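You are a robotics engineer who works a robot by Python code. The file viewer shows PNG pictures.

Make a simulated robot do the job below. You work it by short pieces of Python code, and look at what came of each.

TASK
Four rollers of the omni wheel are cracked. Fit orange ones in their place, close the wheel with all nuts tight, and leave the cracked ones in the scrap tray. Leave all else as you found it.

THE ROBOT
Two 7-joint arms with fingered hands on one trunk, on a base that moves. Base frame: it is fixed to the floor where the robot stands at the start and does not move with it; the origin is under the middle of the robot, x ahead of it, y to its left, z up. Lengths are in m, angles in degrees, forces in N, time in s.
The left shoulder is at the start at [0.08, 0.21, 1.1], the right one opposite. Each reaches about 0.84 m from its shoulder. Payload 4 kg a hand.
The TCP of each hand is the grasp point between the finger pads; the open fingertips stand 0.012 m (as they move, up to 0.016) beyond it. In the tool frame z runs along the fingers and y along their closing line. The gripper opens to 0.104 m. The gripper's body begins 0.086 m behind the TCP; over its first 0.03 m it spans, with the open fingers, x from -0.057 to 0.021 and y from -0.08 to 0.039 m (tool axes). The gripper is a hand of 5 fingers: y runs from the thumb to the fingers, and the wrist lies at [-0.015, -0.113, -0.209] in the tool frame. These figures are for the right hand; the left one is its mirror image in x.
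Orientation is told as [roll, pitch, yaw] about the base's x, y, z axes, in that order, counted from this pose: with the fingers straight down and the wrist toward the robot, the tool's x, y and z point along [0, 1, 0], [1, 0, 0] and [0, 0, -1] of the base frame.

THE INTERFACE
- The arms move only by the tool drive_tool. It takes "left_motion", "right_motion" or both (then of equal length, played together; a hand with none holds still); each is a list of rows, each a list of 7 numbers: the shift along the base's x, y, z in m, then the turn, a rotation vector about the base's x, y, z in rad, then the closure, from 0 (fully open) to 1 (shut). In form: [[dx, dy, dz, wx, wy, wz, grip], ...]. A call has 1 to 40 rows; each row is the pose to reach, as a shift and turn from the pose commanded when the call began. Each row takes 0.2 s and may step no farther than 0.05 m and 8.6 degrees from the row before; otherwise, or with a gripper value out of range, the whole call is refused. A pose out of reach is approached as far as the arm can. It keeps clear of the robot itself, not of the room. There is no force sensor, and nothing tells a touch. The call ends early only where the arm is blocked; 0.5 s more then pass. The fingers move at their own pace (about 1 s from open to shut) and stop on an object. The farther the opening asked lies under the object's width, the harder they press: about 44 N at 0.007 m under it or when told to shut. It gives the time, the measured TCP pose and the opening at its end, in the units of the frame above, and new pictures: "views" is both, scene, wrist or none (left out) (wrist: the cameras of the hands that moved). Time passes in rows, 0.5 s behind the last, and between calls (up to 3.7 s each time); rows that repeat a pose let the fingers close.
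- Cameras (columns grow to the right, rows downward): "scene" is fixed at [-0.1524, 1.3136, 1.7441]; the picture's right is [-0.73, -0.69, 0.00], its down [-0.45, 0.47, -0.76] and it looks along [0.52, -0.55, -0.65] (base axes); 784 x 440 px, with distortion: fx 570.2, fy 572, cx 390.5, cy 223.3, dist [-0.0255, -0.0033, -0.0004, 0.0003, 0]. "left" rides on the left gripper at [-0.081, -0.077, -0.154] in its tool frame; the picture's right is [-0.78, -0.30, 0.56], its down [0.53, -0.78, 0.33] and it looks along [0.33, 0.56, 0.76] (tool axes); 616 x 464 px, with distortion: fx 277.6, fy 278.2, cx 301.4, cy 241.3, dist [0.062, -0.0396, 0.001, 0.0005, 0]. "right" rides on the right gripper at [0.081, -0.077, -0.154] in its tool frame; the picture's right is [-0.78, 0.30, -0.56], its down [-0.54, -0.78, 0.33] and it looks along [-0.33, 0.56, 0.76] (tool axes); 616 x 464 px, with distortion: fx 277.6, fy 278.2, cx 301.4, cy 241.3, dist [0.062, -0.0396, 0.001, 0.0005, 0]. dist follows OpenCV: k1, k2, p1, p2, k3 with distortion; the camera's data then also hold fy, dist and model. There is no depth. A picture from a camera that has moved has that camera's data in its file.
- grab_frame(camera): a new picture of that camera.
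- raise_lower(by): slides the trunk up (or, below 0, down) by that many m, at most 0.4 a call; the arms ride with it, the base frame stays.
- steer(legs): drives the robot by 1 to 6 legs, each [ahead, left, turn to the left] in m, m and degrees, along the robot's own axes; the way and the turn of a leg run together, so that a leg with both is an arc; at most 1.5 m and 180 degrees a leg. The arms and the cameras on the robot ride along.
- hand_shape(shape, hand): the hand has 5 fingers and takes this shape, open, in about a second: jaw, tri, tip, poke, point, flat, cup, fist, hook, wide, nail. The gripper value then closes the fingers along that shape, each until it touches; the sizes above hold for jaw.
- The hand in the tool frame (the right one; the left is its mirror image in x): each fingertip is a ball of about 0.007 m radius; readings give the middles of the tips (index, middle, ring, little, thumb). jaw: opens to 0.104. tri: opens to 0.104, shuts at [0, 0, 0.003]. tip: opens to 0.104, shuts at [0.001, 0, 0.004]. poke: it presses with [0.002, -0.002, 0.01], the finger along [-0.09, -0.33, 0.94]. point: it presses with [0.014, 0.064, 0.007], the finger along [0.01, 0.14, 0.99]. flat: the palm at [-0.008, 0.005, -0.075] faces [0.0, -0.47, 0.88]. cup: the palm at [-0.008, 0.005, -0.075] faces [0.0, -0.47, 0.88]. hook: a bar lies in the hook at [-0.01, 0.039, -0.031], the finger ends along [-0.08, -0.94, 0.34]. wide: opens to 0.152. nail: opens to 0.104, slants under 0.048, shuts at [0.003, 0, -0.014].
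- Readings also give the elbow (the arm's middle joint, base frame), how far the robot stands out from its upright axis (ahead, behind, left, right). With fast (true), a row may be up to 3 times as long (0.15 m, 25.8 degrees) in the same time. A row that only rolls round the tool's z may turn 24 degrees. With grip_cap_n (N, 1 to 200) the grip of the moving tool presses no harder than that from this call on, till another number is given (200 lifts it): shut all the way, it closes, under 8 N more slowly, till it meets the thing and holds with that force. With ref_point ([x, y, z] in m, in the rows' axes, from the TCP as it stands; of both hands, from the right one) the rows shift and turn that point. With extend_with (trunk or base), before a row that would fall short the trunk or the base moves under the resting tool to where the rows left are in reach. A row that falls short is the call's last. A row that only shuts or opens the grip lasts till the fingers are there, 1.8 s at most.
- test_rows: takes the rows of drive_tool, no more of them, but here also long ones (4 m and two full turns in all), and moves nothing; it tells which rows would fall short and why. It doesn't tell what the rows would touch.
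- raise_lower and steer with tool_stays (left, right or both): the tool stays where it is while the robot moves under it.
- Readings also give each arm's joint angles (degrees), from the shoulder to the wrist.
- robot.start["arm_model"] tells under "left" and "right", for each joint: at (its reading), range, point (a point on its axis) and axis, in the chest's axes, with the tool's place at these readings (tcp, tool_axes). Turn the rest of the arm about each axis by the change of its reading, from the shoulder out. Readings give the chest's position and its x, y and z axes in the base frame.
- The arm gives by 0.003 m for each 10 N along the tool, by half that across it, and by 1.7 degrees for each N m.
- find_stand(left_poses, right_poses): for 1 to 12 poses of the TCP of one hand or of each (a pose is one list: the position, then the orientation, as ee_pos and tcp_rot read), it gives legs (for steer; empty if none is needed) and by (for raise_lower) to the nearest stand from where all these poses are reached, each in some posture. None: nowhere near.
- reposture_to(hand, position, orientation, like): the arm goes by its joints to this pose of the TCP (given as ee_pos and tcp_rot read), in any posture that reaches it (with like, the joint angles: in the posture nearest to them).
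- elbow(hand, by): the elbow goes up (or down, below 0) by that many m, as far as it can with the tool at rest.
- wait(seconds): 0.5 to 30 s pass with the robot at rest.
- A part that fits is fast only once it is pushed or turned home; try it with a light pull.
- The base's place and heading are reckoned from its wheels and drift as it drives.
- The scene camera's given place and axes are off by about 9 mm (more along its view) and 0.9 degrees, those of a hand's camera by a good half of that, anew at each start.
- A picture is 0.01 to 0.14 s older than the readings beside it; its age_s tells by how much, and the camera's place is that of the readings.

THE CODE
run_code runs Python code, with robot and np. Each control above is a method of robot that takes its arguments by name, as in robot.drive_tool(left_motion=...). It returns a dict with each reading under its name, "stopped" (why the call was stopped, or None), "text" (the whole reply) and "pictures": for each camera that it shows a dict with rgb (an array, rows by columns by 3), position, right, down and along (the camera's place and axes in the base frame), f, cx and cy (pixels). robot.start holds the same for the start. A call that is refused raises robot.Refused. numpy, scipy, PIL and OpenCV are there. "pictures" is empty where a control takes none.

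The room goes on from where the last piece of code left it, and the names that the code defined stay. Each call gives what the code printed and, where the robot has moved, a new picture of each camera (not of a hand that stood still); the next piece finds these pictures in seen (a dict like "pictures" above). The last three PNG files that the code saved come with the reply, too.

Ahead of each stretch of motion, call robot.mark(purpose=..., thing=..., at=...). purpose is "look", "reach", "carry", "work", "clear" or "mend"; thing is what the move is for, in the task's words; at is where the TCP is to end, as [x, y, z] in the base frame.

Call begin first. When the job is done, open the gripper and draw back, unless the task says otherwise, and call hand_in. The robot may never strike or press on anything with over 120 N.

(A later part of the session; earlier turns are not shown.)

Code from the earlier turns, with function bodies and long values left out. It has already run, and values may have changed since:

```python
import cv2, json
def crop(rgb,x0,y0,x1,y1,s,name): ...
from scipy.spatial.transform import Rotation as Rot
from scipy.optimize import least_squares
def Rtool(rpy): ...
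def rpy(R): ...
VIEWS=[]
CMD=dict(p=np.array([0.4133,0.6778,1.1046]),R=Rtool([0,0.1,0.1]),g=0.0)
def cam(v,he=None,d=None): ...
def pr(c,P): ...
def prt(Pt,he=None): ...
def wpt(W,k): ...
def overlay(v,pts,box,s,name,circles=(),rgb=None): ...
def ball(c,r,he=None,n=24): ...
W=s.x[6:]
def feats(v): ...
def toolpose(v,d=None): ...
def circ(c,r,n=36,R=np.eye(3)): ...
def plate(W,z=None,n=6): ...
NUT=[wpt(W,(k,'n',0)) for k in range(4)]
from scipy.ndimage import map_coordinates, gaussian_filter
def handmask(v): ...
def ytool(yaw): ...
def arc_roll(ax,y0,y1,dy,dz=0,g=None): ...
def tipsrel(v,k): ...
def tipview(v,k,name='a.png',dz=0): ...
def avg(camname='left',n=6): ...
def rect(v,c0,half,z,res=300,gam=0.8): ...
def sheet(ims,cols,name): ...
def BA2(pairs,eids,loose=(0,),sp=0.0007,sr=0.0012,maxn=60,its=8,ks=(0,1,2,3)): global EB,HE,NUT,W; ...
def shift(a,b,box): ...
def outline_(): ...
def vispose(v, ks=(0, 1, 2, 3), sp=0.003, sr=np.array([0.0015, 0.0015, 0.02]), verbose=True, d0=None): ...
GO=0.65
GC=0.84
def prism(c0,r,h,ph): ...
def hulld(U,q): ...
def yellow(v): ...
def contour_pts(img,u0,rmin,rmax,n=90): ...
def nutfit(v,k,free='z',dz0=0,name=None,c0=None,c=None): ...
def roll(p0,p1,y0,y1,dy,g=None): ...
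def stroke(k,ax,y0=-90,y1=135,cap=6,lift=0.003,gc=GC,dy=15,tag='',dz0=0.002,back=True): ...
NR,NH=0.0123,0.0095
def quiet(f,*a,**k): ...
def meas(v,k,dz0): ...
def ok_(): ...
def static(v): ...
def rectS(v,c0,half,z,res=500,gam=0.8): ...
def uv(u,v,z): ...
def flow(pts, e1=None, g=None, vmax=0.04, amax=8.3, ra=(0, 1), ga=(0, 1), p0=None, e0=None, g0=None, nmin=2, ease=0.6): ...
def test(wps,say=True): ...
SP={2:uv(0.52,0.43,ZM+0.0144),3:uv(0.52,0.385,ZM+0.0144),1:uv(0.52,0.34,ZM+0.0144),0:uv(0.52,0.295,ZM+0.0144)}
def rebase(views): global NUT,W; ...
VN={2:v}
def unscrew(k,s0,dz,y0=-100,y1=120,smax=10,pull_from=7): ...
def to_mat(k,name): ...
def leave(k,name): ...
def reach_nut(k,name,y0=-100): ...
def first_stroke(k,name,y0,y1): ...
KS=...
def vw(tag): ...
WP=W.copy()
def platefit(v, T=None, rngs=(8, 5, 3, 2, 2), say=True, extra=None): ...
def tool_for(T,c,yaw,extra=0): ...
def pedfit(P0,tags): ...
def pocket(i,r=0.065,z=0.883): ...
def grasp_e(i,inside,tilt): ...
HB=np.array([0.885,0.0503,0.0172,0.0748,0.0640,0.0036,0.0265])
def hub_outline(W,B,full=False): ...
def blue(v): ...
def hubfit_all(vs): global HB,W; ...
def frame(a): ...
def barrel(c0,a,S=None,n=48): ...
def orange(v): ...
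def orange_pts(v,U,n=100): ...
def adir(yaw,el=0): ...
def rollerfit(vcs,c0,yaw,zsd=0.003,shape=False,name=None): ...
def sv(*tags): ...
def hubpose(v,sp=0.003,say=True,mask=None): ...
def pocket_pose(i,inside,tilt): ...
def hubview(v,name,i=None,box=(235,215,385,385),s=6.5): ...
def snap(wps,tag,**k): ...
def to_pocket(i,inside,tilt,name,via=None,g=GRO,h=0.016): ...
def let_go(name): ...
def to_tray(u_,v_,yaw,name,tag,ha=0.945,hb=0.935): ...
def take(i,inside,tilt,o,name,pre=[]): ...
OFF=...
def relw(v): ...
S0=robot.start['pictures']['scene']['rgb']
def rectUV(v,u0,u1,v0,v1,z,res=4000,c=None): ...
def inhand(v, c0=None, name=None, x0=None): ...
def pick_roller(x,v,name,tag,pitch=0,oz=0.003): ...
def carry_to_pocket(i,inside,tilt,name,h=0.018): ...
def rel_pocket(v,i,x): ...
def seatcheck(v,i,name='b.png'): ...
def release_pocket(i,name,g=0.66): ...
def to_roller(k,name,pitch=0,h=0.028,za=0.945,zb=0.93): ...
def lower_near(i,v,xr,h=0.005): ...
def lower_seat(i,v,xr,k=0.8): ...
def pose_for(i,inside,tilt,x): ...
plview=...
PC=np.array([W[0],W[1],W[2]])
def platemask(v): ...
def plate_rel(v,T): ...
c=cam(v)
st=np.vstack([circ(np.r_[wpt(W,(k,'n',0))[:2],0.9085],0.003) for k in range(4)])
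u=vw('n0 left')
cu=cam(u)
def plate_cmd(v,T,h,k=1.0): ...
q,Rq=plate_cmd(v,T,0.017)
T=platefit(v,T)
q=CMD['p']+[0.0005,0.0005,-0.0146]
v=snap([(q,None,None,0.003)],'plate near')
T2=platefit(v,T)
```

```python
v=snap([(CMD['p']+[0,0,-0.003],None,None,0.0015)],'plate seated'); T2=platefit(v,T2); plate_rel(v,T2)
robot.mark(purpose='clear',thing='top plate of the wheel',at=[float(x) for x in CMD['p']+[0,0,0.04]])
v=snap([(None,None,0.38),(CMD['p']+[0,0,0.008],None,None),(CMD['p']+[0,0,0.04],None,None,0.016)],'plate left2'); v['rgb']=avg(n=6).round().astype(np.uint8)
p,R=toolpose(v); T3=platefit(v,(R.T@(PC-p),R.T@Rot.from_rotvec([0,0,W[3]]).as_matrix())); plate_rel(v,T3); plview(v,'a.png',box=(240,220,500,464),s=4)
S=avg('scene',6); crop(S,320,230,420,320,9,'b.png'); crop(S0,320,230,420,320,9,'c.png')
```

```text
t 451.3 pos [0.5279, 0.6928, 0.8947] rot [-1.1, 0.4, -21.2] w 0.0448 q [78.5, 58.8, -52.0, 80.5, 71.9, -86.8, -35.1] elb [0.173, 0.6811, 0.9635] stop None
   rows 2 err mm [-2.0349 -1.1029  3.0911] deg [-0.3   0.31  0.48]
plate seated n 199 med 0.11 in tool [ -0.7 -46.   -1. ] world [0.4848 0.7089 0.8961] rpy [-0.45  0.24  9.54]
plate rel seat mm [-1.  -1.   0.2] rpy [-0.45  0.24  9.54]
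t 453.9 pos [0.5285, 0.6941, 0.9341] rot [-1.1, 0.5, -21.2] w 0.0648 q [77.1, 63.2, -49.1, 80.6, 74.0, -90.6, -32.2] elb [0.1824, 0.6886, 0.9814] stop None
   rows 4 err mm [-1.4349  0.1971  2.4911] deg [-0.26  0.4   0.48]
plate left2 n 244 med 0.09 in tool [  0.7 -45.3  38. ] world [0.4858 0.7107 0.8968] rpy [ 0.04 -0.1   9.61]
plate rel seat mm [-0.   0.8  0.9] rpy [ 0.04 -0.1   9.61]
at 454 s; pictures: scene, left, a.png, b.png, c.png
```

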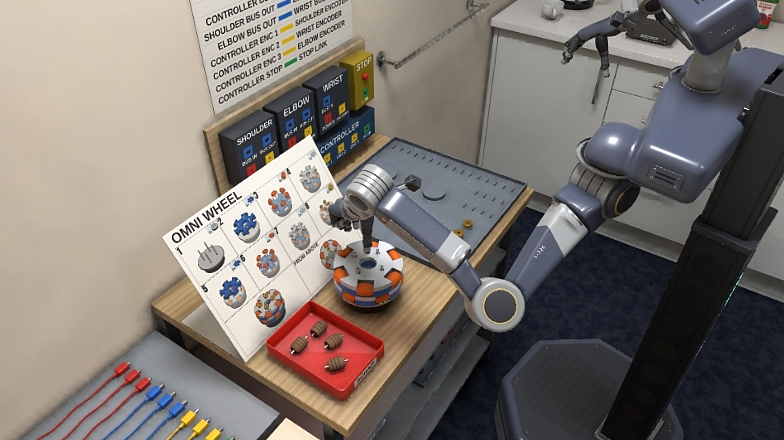

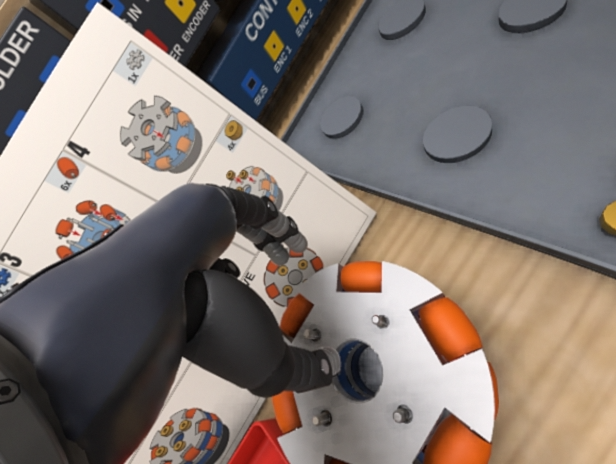

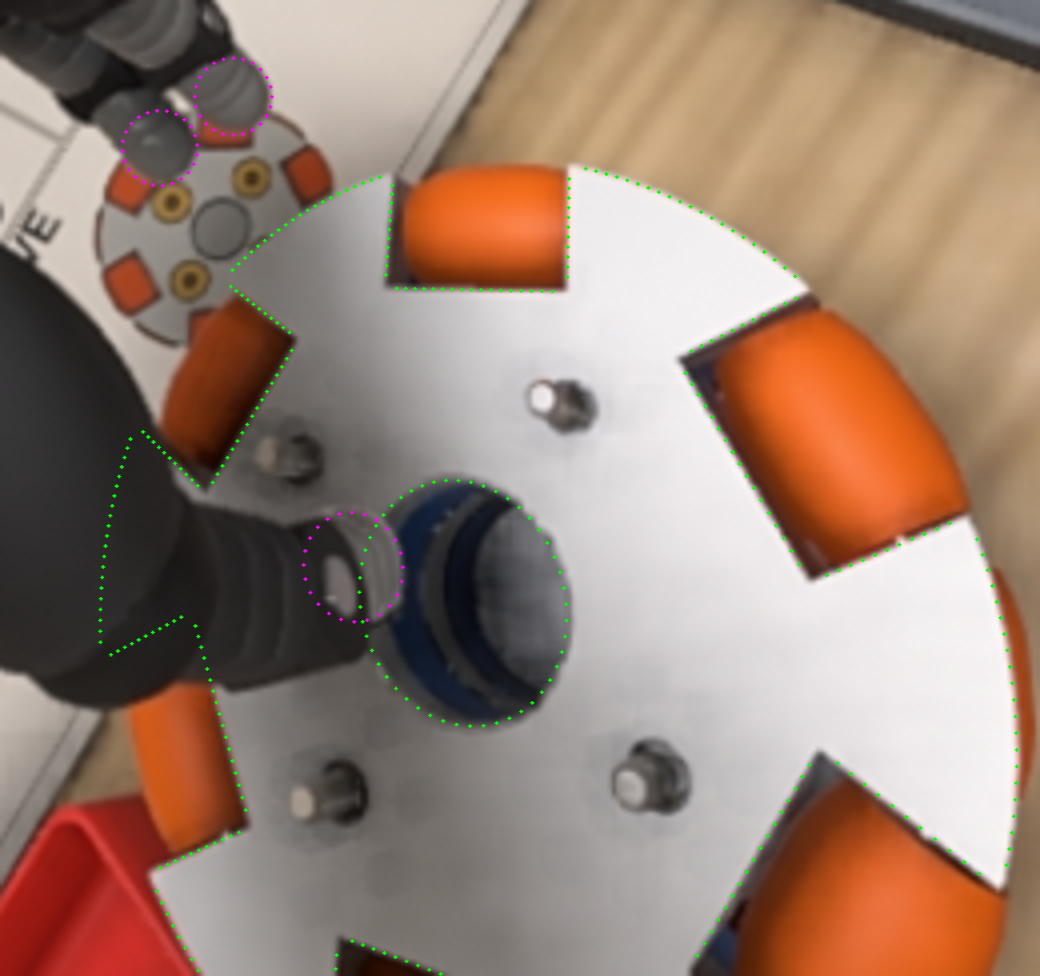

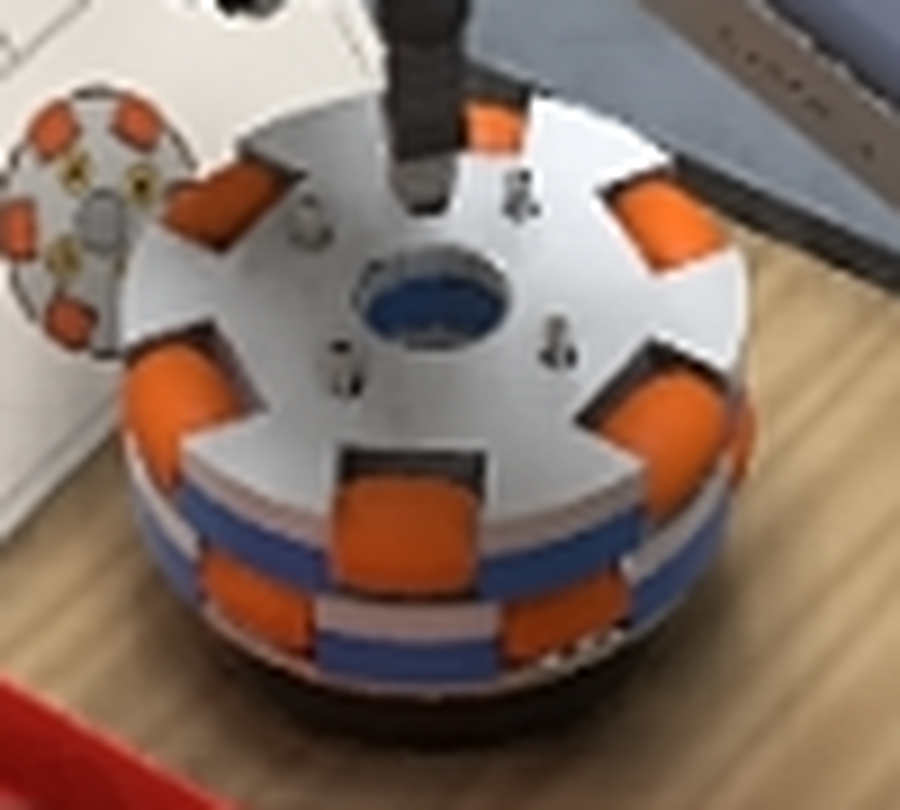

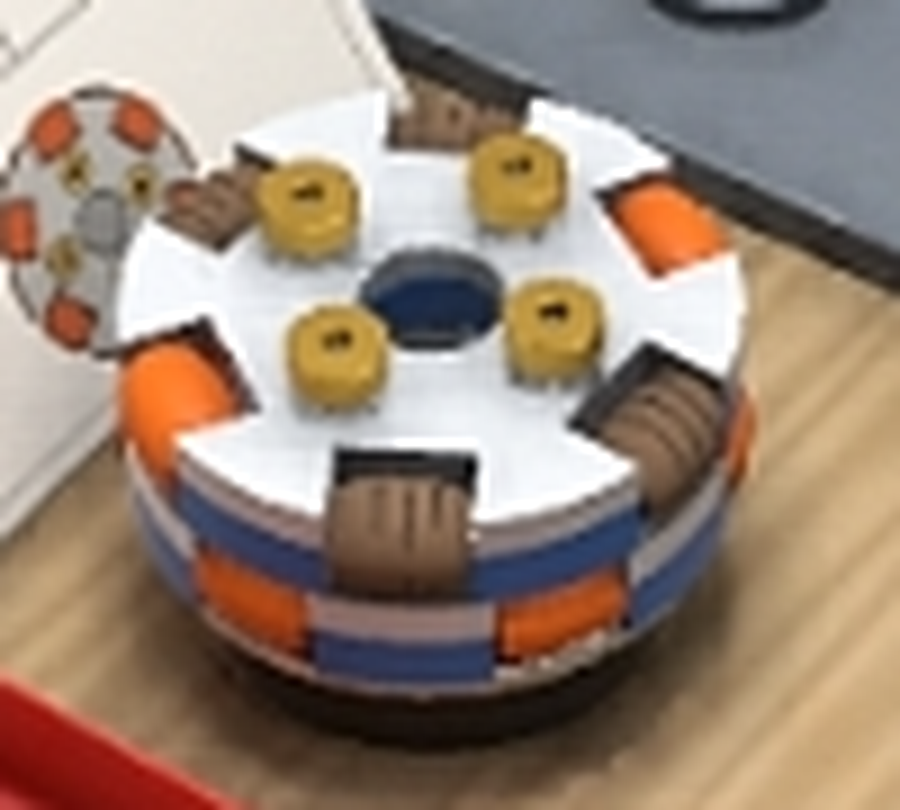

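```python
idx=[u['tag'] for u in VIEWS].index('plate over'); OLD=VIEWS[:idx]
for k in (2,3,0,1):
    dz=0;out=[]
    for u in OLD:
        if u['tag'].startswith('n%d s'%k) or u['tag'] in('n2 pull','n2 lifted','n%d over'%k) :
            if 'd' not in u: continue
            c0,_,_,ph=quiet(nutfit,u,k,dz0=dz+0.0005); dz=c0[2]-NUT[k][2]; p,R=toolpose(u); n=R.T@(c0-p)
            out.append('%s: dz %.1f ph %.0f yaw %.0f nz %.1f w %.1f'%(u['tag'],dz*1000,np.degrees(ph)%30,rpy(R)[2],n[2]*1000,u['w']*1000))
    print('\n'.join(out))
vispose(v,()); c=cam(v)
overlay(v,[pr(c,np.vstack([circ(np.r_[wpt(W,(k,'n',0))[:2],z],r) for k in range(4) for z,r in ((0.9085,0.0022),)])),pr(c,np.vstack([circ(np.r_[wpt(W,(k,'n',0))[:2],0.8959],0.004) for k in range(4)]))],(295,305,420,435),8,'a.png')
u=[u for u in OLD if u['tag']=='n1 down'][0]; crop(np.clip((u['rgb']/255.)**0.7*255,0,255),250,235,360,355,8,'b.png')
u=VN[1]; crop(np.clip((u['rgb']/255.)**0.7*255,0,255),250,235,400,385,6,'c.png'); print(NR,NH)
```

```text
n2 s2: dz -0.4 ph 28 yaw 134 nz 1.1 w 19.1
n2 pull: dz -0.1 ph 23 yaw 134 nz 1.7 w 19.1
n2 s3 back: dz 0.1 ph 24 yaw -90 nz 0.3 w 37.4
n2 s3: dz 0.5 ph 16 yaw 134 nz 2.3 w 17.7
n2 s4 back: dz 0.7 ph 24 yaw -91 nz 0.9 w 36.6
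n2 s4: dz 1.1 ph 26 yaw 129 nz 2.7 w 18.2
n2 s5 back: dz 1.0 ph 15 yaw -100 nz 0.7 w 37.2
n2 s5: dz 2.0 ph 13 yaw 124 nz 1.8 w 20.0
n2 s6 back: dz 1.4 ph 15 yaw -100 nz 0.3 w 37.3
n2 s6: dz 2.4 ph 15 yaw 124 nz 2.3 w 19.2
n2 s7 back: dz 2.1 ph 14 yaw -100 nz 0.7 w 35.8
n2 s7: dz 3.1 ph 11 yaw 125 nz 2.2 w 19.0
n2 s8 back: dz 2.6 ph 14 yaw -100 nz 2.3 w 35.7
n2 s8: dz 4.8 ph 17 yaw 125 nz 1.9 w 18.8
n2 lifted: dz 24.3 ph 21 yaw 125 nz 4.8 w 18.8
n2 pull: dz -0.3 ph 21 yaw 134 nz 1.8 w 19.1
n2 lifted: dz -0.3 ph 29 yaw 125 nz 29.3 w 18.8
n3 over: dz -1.0 ph 8 yaw -100 nz 12.5 w 38.7
n3 s1: dz 1.8 ph 17 yaw 120 nz -2.1 w 19.1
n3 s2 back: dz -0.7 ph 10 yaw -100 nz 0.2 w 37.0
n3 s2: dz 2.2 ph 21 yaw 120 nz -1.2 w 18.7
n3 s3 back: dz -0.1 ph 10 yaw -99 nz 2.3 w 36.7
n3 s3: dz 3.0 ph 14 yaw 120 nz -1.5 w 18.4
n3 s4 back: dz 0.3 ph 10 yaw -99 nz 0.2 w 35.6
n3 s4: dz 3.6 ph 16 yaw 120 nz -1.5 w 20.3
n3 s5 back: dz 1.0 ph 8 yaw -100 nz 0.7 w 38.2
n3 s5: dz 4.0 ph 10 yaw 120 nz -1.6 w 20.5
n3 s6 back: dz 1.6 ph 9 yaw -100 nz 0.8 w 36.2
n3 s6: dz 4.6 ph 23 yaw 120 nz -1.2 w 19.4
n3 s7 back: dz 2.1 ph 11 yaw -100 nz -0.0 w 36.0
n3 s7: dz 6.9 ph 16 yaw 120 nz 0.3 w 20.4
n2 pull: dz 0.7 ph 10 yaw 134 nz 0.7 w 19.1
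n2 lifted: dz 1.1 ph 7 yaw 125 nz 27.9 w 18.8
n0 over: dz -0.9 ph 8 yaw -100 nz 13.4 w 37.6
n0 s1: dz 1.6 ph 16 yaw 122 nz -2.4 w 18.8
n0 s2 back: dz -0.3 ph 14 yaw -95 nz 0.0 w 37.0
n0 s2: dz 2.2 ph 17 yaw 122 nz -2.5 w 20.7
n0 s3 back: dz 0.3 ph 14 yaw -95 nz 0.0 w 37.8
n0 s3: dz 2.8 ph 12 yaw 122 nz -2.0 w 18.3
n0 s4 back: dz 0.8 ph 14 yaw -95 nz -0.2 w 37.1
n0 s4: dz 3.5 ph 18 yaw 122 nz -2.9 w 19.7
n0 s5 back: dz 1.5 ph 14 yaw -95 nz 0.2 w 36.9
n0 s5: dz 4.2 ph 8 yaw 122 nz -1.7 w 19.3
n0 s6 back: dz 2.3 ph 11 yaw -95 nz 0.1 w 36.5
n0 s6: dz 4.6 ph 12 yaw 122 nz -2.2 w 19.7
n0 s7 back: dz 2.6 ph 11 yaw -95 nz -0.2 w 36.2
n0 s7: dz 6.8 ph 20 yaw 122 nz 0.1 w 17.5
n2 pull: dz -0.1 ph 27 yaw 134 nz 1.7 w 19.1
n2 lifted: dz -0.1 ph 18 yaw 125 nz 29.3 w 18.8
n1 over: dz -0.5 ph 9 yaw -95 nz 13.3 w 36.0
n1 s1: dz 2.0 ph 8 yaw 122 nz -2.0 w 18.6
n1 s2 back: dz -1.0 ph 8 yaw -94 nz 0.4 w 38.4
n1 s2: dz 2.6 ph 10 yaw 122 nz -2.8 w 21.5
n1 s3 back: dz -0.3 ph 5 yaw -94 nz 1.1 w 37.6
n1 s3: dz 3.0 ph 12 yaw 122 nz -2.2 w 19.2
n1 s4 back: dz 0.3 ph 9 yaw -94 nz 0.9 w 35.6
n1 s4: dz 3.8 ph 11 yaw 122 nz -2.7 w 20.1
n1 s5 back: dz 0.7 ph 9 yaw -94 nz 0.9 w 36.7
n1 s5: dz 4.3 ph 13 yaw 122 nz -2.4 w 19.2
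n1 s6 back: dz 1.4 ph 6 yaw -94 nz 0.7 w 36.8
n1 s6: dz 4.9 ph 15 yaw 122 nz -2.3 w 20.0
n1 s7 back: dz 1.8 ph 5 yaw -94 nz 1.2 w 36.0
n1 s7: dz 6.6 ph 17 yaw 122 nz 0.0 w 17.3
plate left2 n 244 med px 0.1 d mm [-0.1 -1.  -0.9] [-0.01  0.   -0.34] TCP [0.5282 0.6932 0.9335] [ -1.06   0.49 -21.61]
0.0123 0.0095
at 454 s; pictures: a.png, b.png, c.png
```

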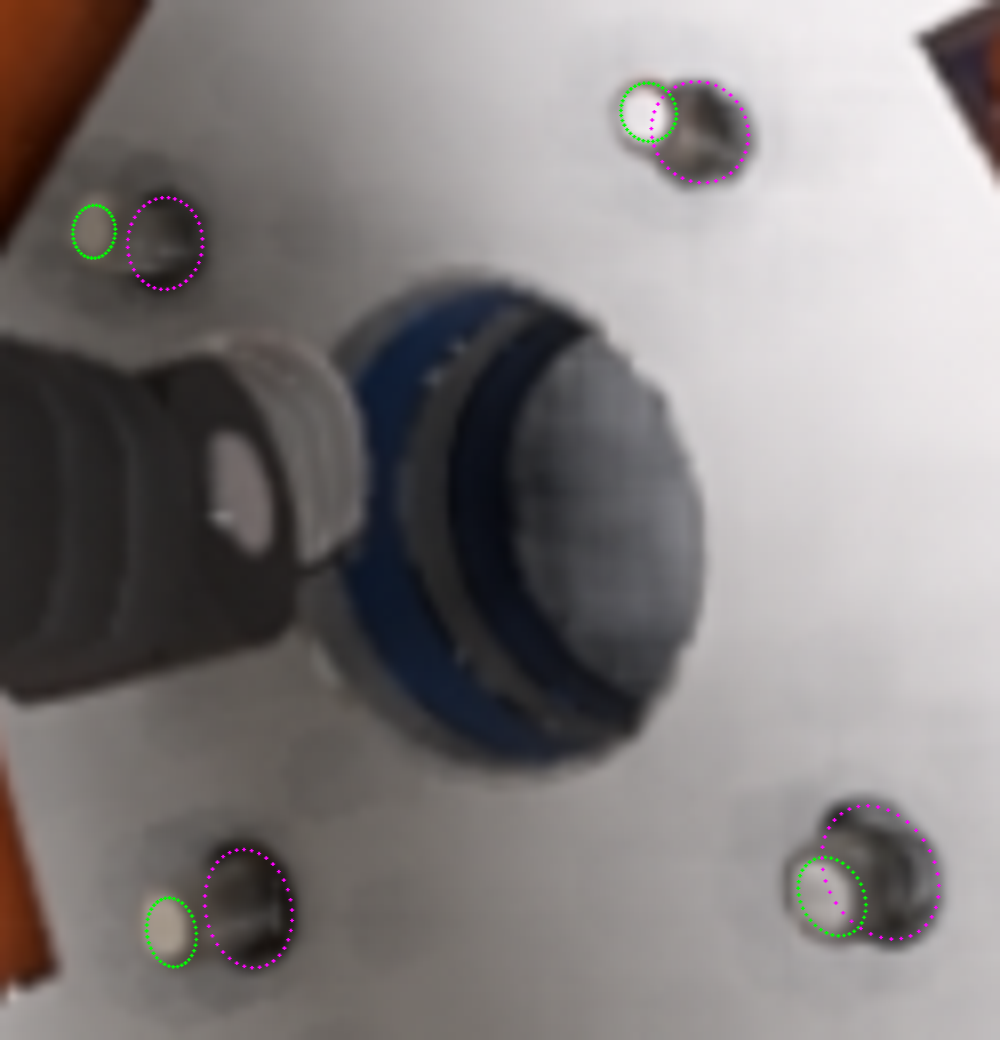

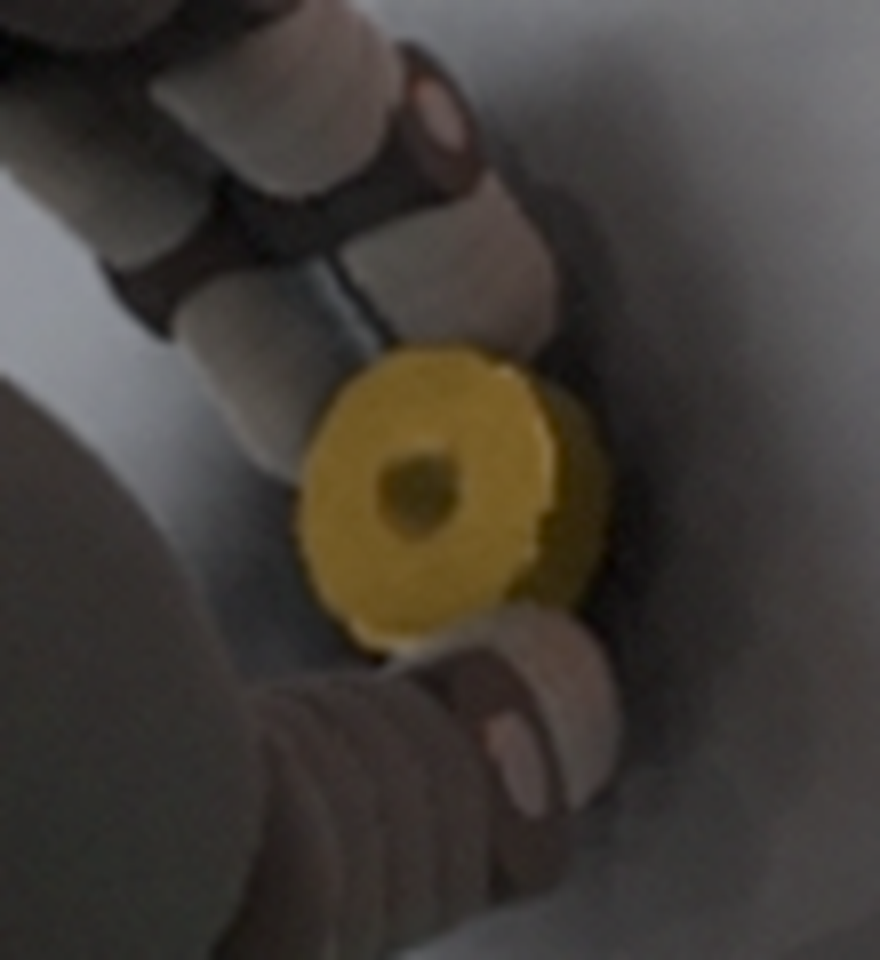

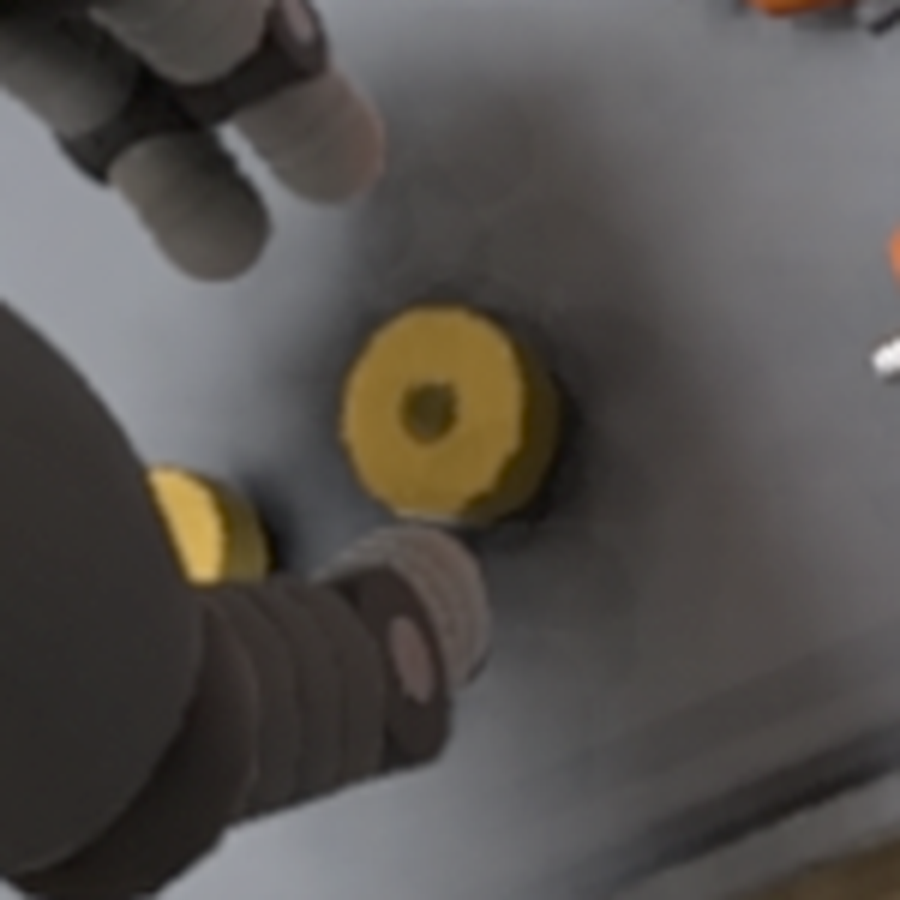

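```python
def to_nut(j,name,h=0.016,za=0.95,zb=0.915,yaw=10):
    e=[0,0,yaw]; tp=SP[j]+[-0.001,0,-0.0008]; p=CMD['p']
    robot.mark(purpose='reach',thing=name,at=[float(x) for x in tp])
    a=p*0.8+tp*0.2;a[2]=za;b=p*0.25+tp*0.75;b[2]=zb
    wps=flow([a,b,tp-OFF+[0,0,0.04],tp-OFF+[0,0,h]],e,g=GO,ra=(0.05,0.85),ga=(0.2,0.5),vmax=0.036)
    if test(wps+[(tp-OFF,None,None)]):
        v=snap(wps,'m%d over'%j); c0,_,_,ph=nutfit(v,j,free='xy',c0=SP[j]+[-0.001,0,0],name='a.png'); print(c0,toolpose(v)[0]-CMD['p'],np.degrees(ph)%30); return v,c0,ph
v,c0,ph=to_nut(2,'first nut')
```

```text
13 rows: every row is in reach
t 456.9 pos [0.4371, 0.5135, 0.8349] rot [0.0, 0.0, 10.3] w 0.0365 q [104.8, 26.8, -94.2, 130.6, 21.0, -88.3, 16.4] elb [0.0875, 0.5574, 0.8628] stop None
   rows 12 err mm [-0.7313 -0.5644  2.9   ] deg [0.  0.  0.3]
m2 over nut 2 dz 0.00 phase 23.0 dxy [3.09 0.27] dr,dh [0. 0.] med 0.42 84
[0.4395 0.514  0.8194] [-0.0011 -0.001   0.0021] 23.02545412850975
at 457 s; pictures: scene, left, a.png
```

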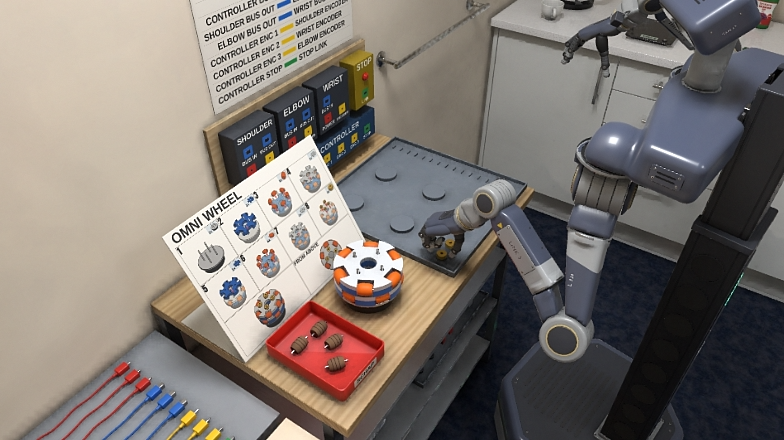

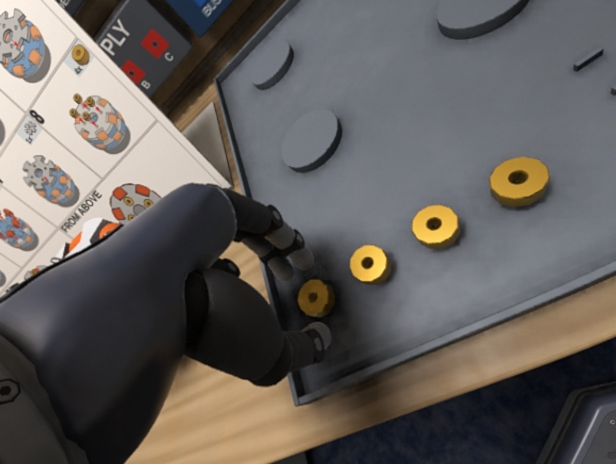

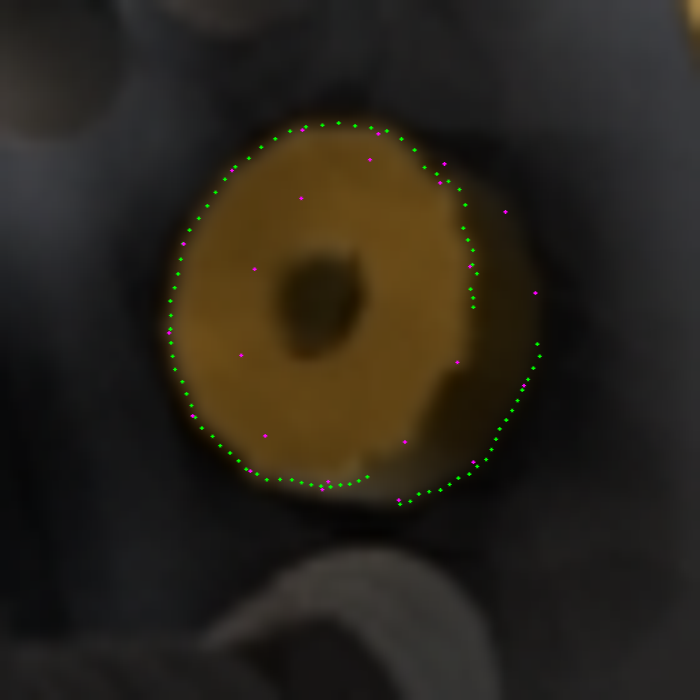

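```python
def nutmodel(x):
    # x: top centre (3), tilt rotvec x,y, phase ; tool frame (z down)
    Rn=Rot.from_rotvec([x[3],x[4],0]).as_matrix(); a=x[5]+np.arange(12)*np.pi/6; top=np.c_[NR*np.cos(a),NR*np.sin(a),np.zeros(12)]
    return x[:3]+top@Rn.T, x[:3]+(top+[0,0,NH])@Rn.T, Rn
def nuthand(v,z0=-0.0008,zsd=0.0005,name=None,x0=None,say=True):
    x=np.r_[0,0,z0,0,0,np.radians(15)] if x0 is None else x0.copy(); a=np.asarray(v['rgb'],float); Y=yellow(v); L=np.log(a[...,0]+a[...,1]+20)*60
    sat=gaussian_filter(Y,0.5)/(gaussian_filter(a[...,0]+a[...,1],0.5)/2+15)*100
    tb=ball(v['tips'][4],0.009).astype(np.float32)
    for it in range(4):
        top,bot,Rn=nutmodel(x); Ut=prt(top); Ub=prt(bot); U=np.vstack([Ut,Ub]); u0=U.mean(0); ut=Ut.mean(0); rng=(4,2.5,2,1.5)[it]
        def scan(img,c,poly,n,sgn,thr):
            out=[]
            for t in np.linspace(0,2*np.pi,n,endpoint=False):
                d=np.array([np.cos(t),np.sin(t)]); s=np.arange(1,35,.1); r0=s[np.argmin(abs(hulld(poly,c+s[:,None]*d)))]
                s=np.arange(r0-rng,r0+rng,.1); q=c+s[:,None]*d; g=sgn*np.gradient(map_coordinates(img,[q[:,1],q[:,0]],order=3,mode='nearest'),.1); k=np.argmax(g)
                if g[k]>thr and 0<k<len(s)-1 and cv2.pointPolygonTest(tb,(float(q[k,0]),float(q[k,1])),True)<-1: out.append(q[k])
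            return np.array(out).reshape(-1,2)
        hole=lambda x,r: prt(x[:3]+circ(np.zeros(3),r)@nutmodel(x)[2].T)
        Yg=gaussian_filter(Y,0.5)
        qt=scan(Yg,ut,Ut,72,-1,3); qh=scan(Yg,ut,hole(x,0.0036),24,1,2); qs=scan(sat,u0,U,72,-1,5); qs=qs[hulld(Ut,qs)>1.5]
        def f(y):
            t_,b_,_=nutmodel(y[:6]); return np.r_[(hulld(prt(t_),qt)-y[7])/0.3,hulld(hole(y[:6],y[6]),qh)/0.4,(hulld(prt(np.vstack([t_,b_])),qs)-y[7])/0.4]
        def g(y): r=f(y); return np.r_[np.sign(r)*np.sqrt(np.log1p(r*r)),(y[2]-z0)/zsd*2,y[3:5]/0.1,y[7]/0.15]
        best=min([least_squares(g,np.r_[x[:5],ph,0.0036,0],x_scale=[1e-3]*3+[.05]*3+[1e-3,1]) for ph in ([x[5]] if it>1 else np.radians([5,15,25]))],key=lambda s:s.cost); x=best.x[:6]
    top,bot,Rn=nutmodel(x); b=x[:3]+Rn@[0,0,0.0144]
    if say: print(v['tag'],'top',(x[:3]*1000).round(2),'tilt',np.degrees(x[3:5]).round(1),'ph %.1f'%(np.degrees(x[5])%30),'foot',(b*1000).round(2),'rh %.2f bias %.2f'%(best.x[6]*1e3,best.x[7]),len(qt),len(qh),len(qs),'med %.2f'%np.median(abs(f(best.x))*.3))
    if name: overlay(v,[np.vstack([qt,qh,qs]),prt(np.vstack([top,bot])),hole(x,best.x[6])],(int(u0[0]-35),int(u0[1]-35),int(u0[0]+35),int(u0[1]+35)),11,name,rgb=np.clip((v['rgb']/255.)**0.65*255,0,255))
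    return x
def pick_nut(j,c0,v,name,oz=0.0028):
    o_=toolpose(v)[0]-CMD['p']; o_[2]=0.5*(o_[2]+oz); q=c0+[0,0,-0.0008]-o_
    v=snap([(q+[0,0,0.006],None,None,0.012),(q,None,None,0.004),(None,None,GC)],'m%d closed'%j,grip_cap_n=6); print(v['w'],(v['tips'][[0,1,4]]*1000).round(1).tolist())
    z0=toolpose(v)[0][2]-0.8194; x=nuthand(v,z0,name='a.png')
    if not 0.014<v['w']<0.026: return
    robot.mark(purpose='carry',thing=name+' onto its stud',at=[float(x) for x in CMD['p']+[0,0,0.02]])
    v=snap([(CMD['p']+[0,0,0.005],None,None),(CMD['p']+[0,0,0.02],None,None,0.008)],'m%d lifted'%j); print(v['w']); return nuthand(v,z0,name='b.png',x0=x)
xn=pick_nut(2,c0,v,'first nut')
```

```text
t 458.6 pos [0.4371, 0.5133, 0.8179] rot [0.0, 0.0, 10.3] w 0.02 q [106.9, 33.8, -101.3, 128.7, 22.3, -81.7, 22.8] elb [0.07, 0.5869, 0.8871] stop None
   rows 4 err mm [-3.5034 -1.7101  1.7554] deg [0.  0.  0.3]
0.02 [[-8.3, 17.2, 4.4], [9.5, 15.4, 3.9], [0.1, -19.2, 3.2]]
m2 closed top [-1.03  0.32 -1.42] tilt [1.6 0.5] ph 17.7 foot [-0.91 -0.09 12.97] rh 3.76 bias 0.32 67 24 14 med 0.18
t 459.8 pos [0.4391, 0.5153, 0.8368] rot [0.0, 0.0, 10.3] w 0.0196 q [101.1, 34.6, -93.8, 130.3, 24.8, -86.5, 23.5] elb [0.0879, 0.597, 0.8828] stop None
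   rows 3 err mm [-1.5034  0.2899  0.6554] deg [0.  0.  0.3]
0.0196
m2 lifted top [-1.16 -0.05 -1.42] tilt [-1.2  0.8] ph 16.3 foot [-0.95  0.25 12.97] rh 3.37 bias 0.38 62 24 21 med 0.18
at 460 s; pictures: scene, left, a.png, b.png
```

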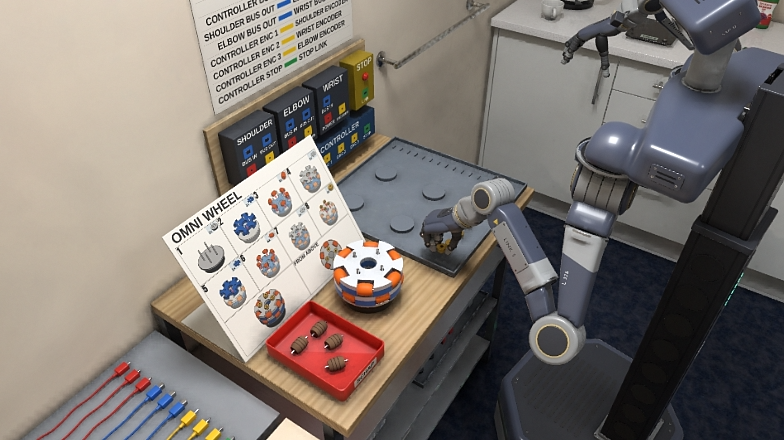

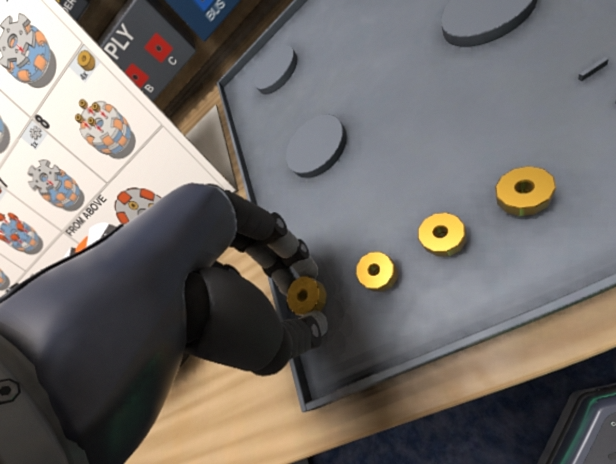

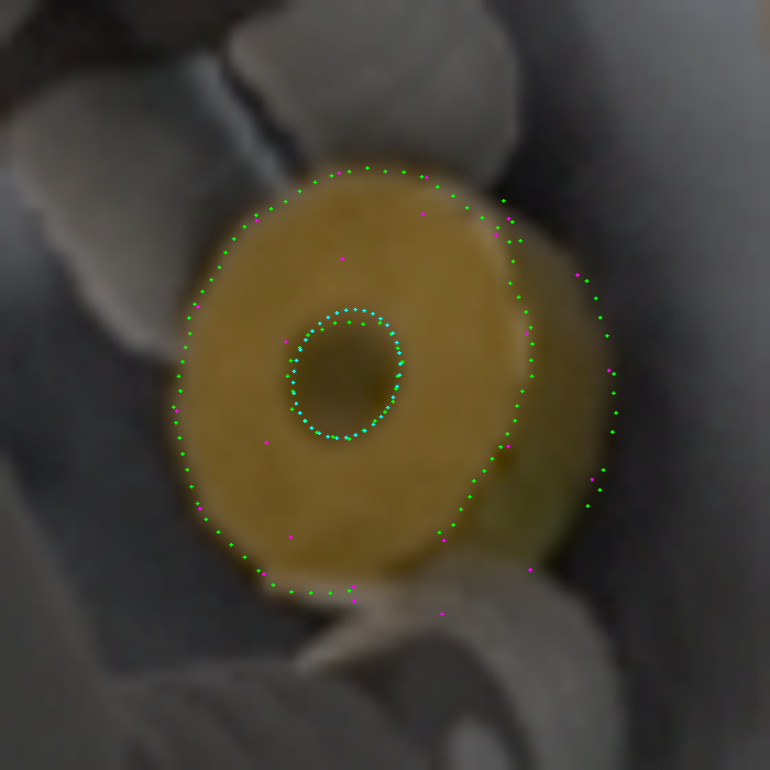

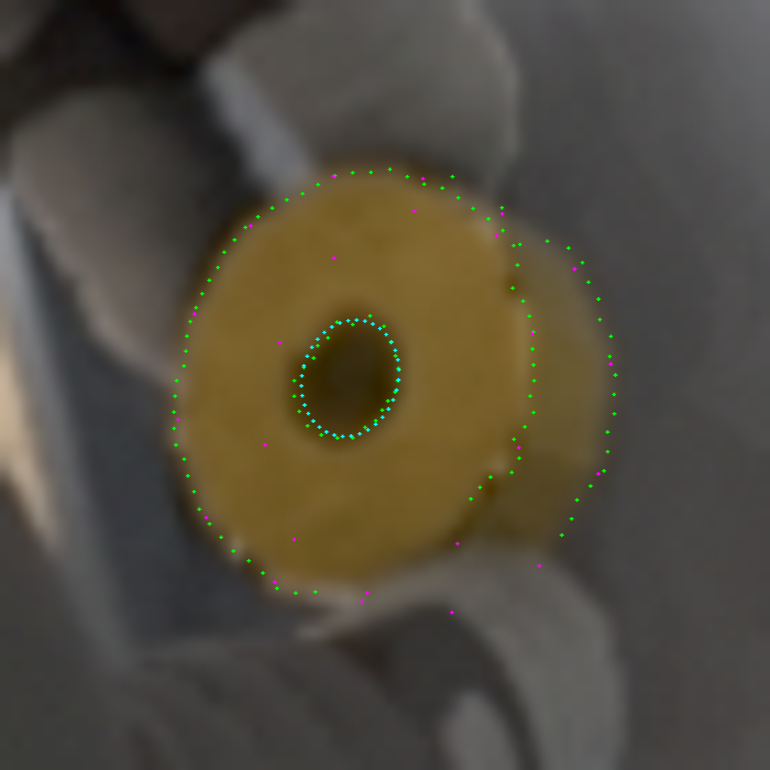

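```python
def foot(x): return x[:3]+nutmodel(x)[2]@[0,0,0.0144]
def to_stud(k,x,name,yaw=108,h=0.018):
    e=[0,0,yaw]; tp=NUT[k]+[0,0,-0.0144]-Rtool(e)@foot(x); p=CMD['p']
    robot.mark(purpose='carry',thing=name+' onto its stud',at=[float(a) for a in tp+[0,0,0.004]])
    a=p*0.8+tp*0.2;a[2]=0.90;b=p*0.25+tp*0.75;b[2]=0.945
    wps=flow([a,b,tp-OFF+[0,0,h+0.012],tp-OFF+[0,0,h]],e,ra=(0.0,0.9),vmax=0.03)
    if test(wps+[(tp-OFF+[0,0,0.004],None,None)]+roll(tp-OFF+[0,0,0.004],tp-OFF+[0,0,0.003],yaw,-95,20)):
        v=snap(wps,'s%d over'%k); vispose(v,KS+(k,)); x2=nuthand(v,x[2],zsd=0.0002,x0=x,name='b.png'); rel_stud(v,k,x2); studview(v,k); return v,x2
def rel_stud(v,k,x):
    p,R=toolpose(v); f=p+R@foot(x); t=p+R@x[:3]; d=f-NUT[k]+[0,0,0.0144]
    print('foot rel stud mm',(d*1000).round(2),'top',((t-NUT[k])*1000).round(2),'err',((p-CMD['p'])*1000).round(1)); return d
def studview(v,k,name='a.png'):
    c=cam(v); overlay(v,[pr(c,outline_()[0]),pr(c,np.vstack([circ(np.r_[NUT[j][:2],0.9085],0.0022) for j in range(4)]))],(230,200,450,400),4.6,name)
v,xn=to_stud(0,xn,'first nut')
```

```text
26 rows: every row is in reach
t 463.0 pos [0.5203, 0.7155, 0.928] rot [-0.3, 0.0, 108.2] w 0.02 q [62.6, 84.6, -82.2, 80.0, 49.8, -115.4, 115.2] elb [0.261, 0.7041, 1.1002] stop None
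   rows 14 err mm [-1.5633  0.1497  3.7102] deg [ 0.09 -0.29  0.2 ]
s0 over n 195 med px 0.08 d mm [ 1.7 -0.4 -0.2] [-0.01 -0.   -0.27] TCP [0.5218 0.7148 0.9271] [ -0.3    0.02 107.91]
s0 over top [-1.12 -0.   -1.44] tilt [0.9 2.9] ph 16.2 foot [-0.39 -0.23 12.94] rh 2.86 bias 0.35 45 12 19 med 0.24
foot rel stud mm [ 0.98 -0.82 18.22] top [ 1.53 -0.39 18.2 ] err [-0.1 -0.5  2.8]
at 463 s; pictures: scene, left, b.png, a.png
```

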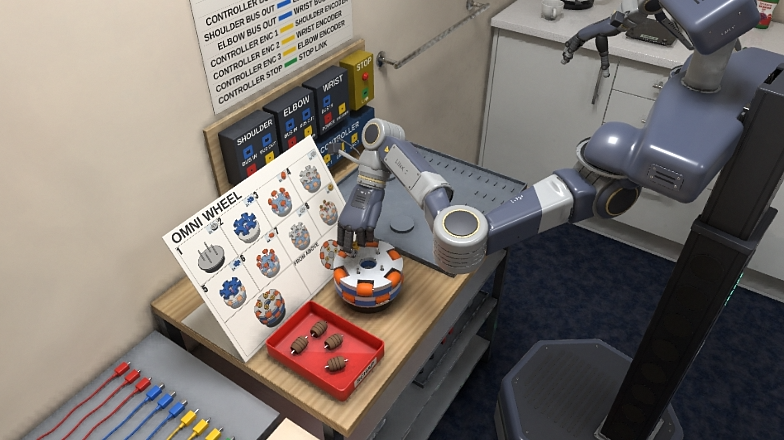

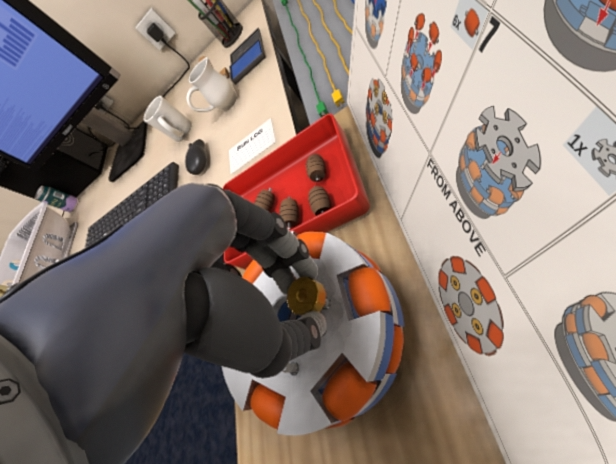

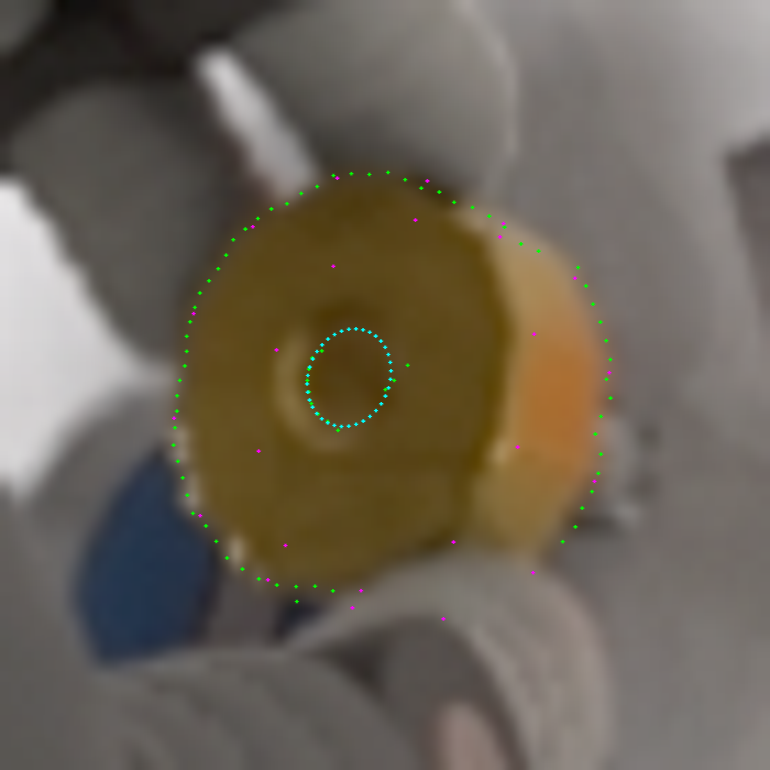

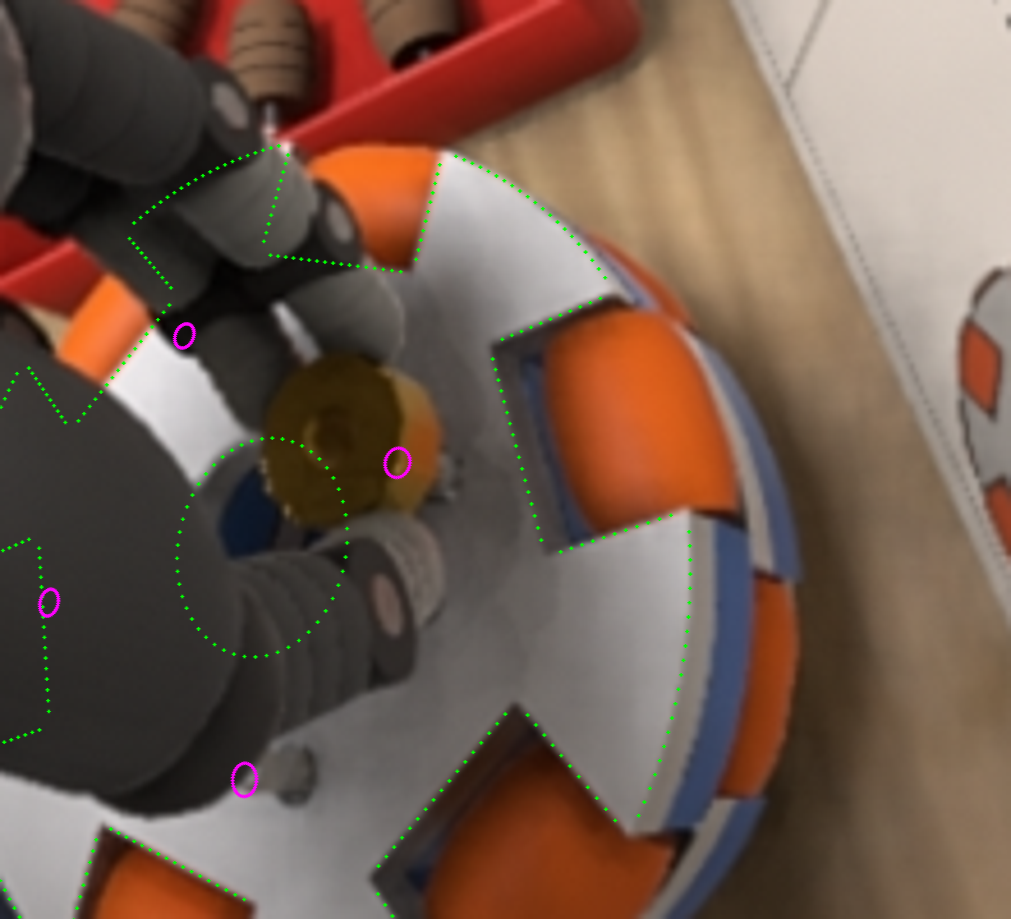

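```python
xn=np.r_[-0.0011,0.0001,-0.0014,0,np.radians(0.7),np.radians(16.3)]
def enter(k,v,x,h=0.0105,g=0.85):
    d=rel_stud(v,k,x); q=CMD['p']-d*[g,g,1]
    v=snap([(q+[0,0,0.0145],None,None),(q+[0,0,h],None,None,0.002)],'s%d enter'%k); vispose(v,KS+(k,),verbose=False); x2=nuthand(v,x[2],zsd=0.0002,x0=x,name='b.png'); rel_stud(v,k,x); return v,x2
v,x2=enter(0,v,xn)
```

```text
foot rel stud mm [ 1.39 -0.34 18.16] top [ 1.48 -0.3  18.16] err [-0.1 -0.5  2.8]
t 464.0 pos [0.5203, 0.7149, 0.9196] rot [-0.4, 0.1, 108.1] w 0.02 q [63.2, 88.0, -86.9, 80.3, 55.1, -112.2, 117.9] elb [0.2595, 0.7076, 1.1124] stop None
   rows 3 err mm [-0.3852 -0.7374  2.9663] deg [ 0.03 -0.41  0.1 ]
s0 enter top [-1.26 -0.05 -1.42] tilt [-2.   2.7] ph 15.0 foot [-0.57  0.46 12.96] rh 3.06 bias 0.31 45 9 19 med 0.16
foot rel stud mm [ 1.07 -0.   10.09] top [ 1.15  0.03 10.09] err [ 0.7 -0.5  2.4]
at 464 s; pictures: scene, left, b.png
```

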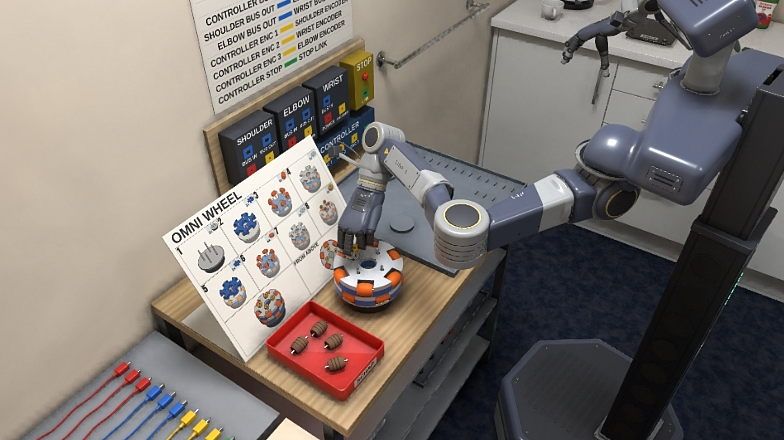

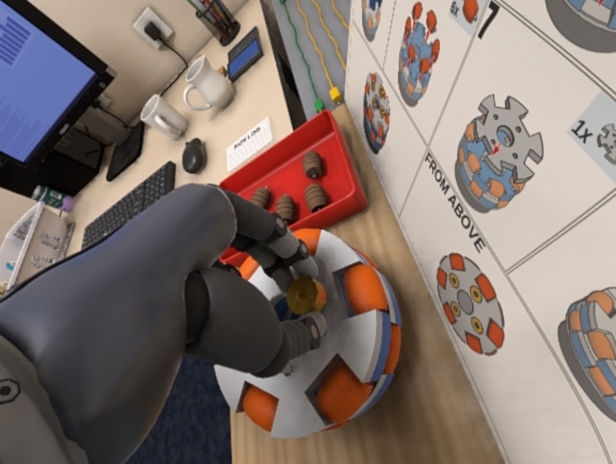

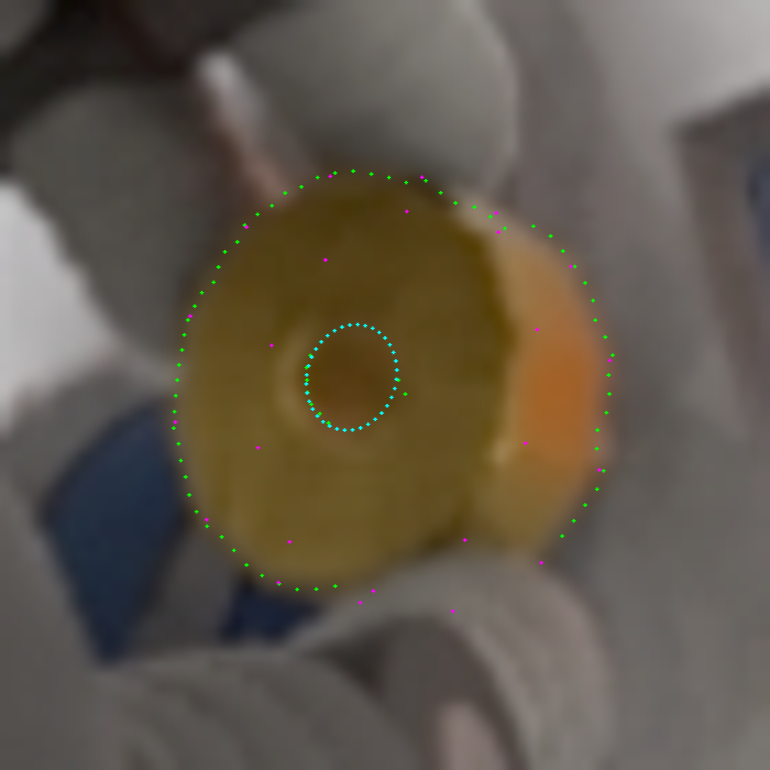

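```python
d=rel_stud(v,0,xn); q=CMD['p']-d*[0.8,0.8,1]
v=snap([(q+[0,0,0.008],None,None),(q+[0,0,0.0033],None,None,0.002)],'s0 down'); vispose(v,KS+(0,),verbose=False); x2=nuthand(v,xn[2],zsd=0.0002,x0=xn,name='b.png'); rel_stud(v,0,xn); nutfit(v,0,dz0=0.004,name='a.png')
```

```text
foot rel stud mm [ 1.07 -0.   10.09] top [ 1.15  0.03 10.09] err [ 0.7 -0.5  2.4]
t 465.3 pos [0.5194, 0.7164, 0.9122] rot [-0.4, 0.0, 108.1] w 0.0202 q [63.6, 87.2, -87.3, 80.6, 54.4, -111.7, 118.1] elb [0.2553, 0.7076, 1.1106] stop None
   rows 4 err mm [-0.4304  0.7594  2.3561] deg [ 0.12 -0.38  0.1 ]
s0 down top [-2.09 -0.33 -1.43] tilt [-2.6  3.9] ph 14.3 foot [-1.1   0.33 12.92] rh 3.12 bias 0.47 41 17 18 med 0.17
foot rel stud mm [-0.16  0.51  3.  ] top [-0.08  0.52  3.  ] err [0.4 0.  2.1]
s0 down nut 0 dz 3.22 phase 25.6 dxy [0. 0.] dr,dh [0. 0.] med 0.59 87
at 465 s; pictures: scene, left, b.png, a.png
```

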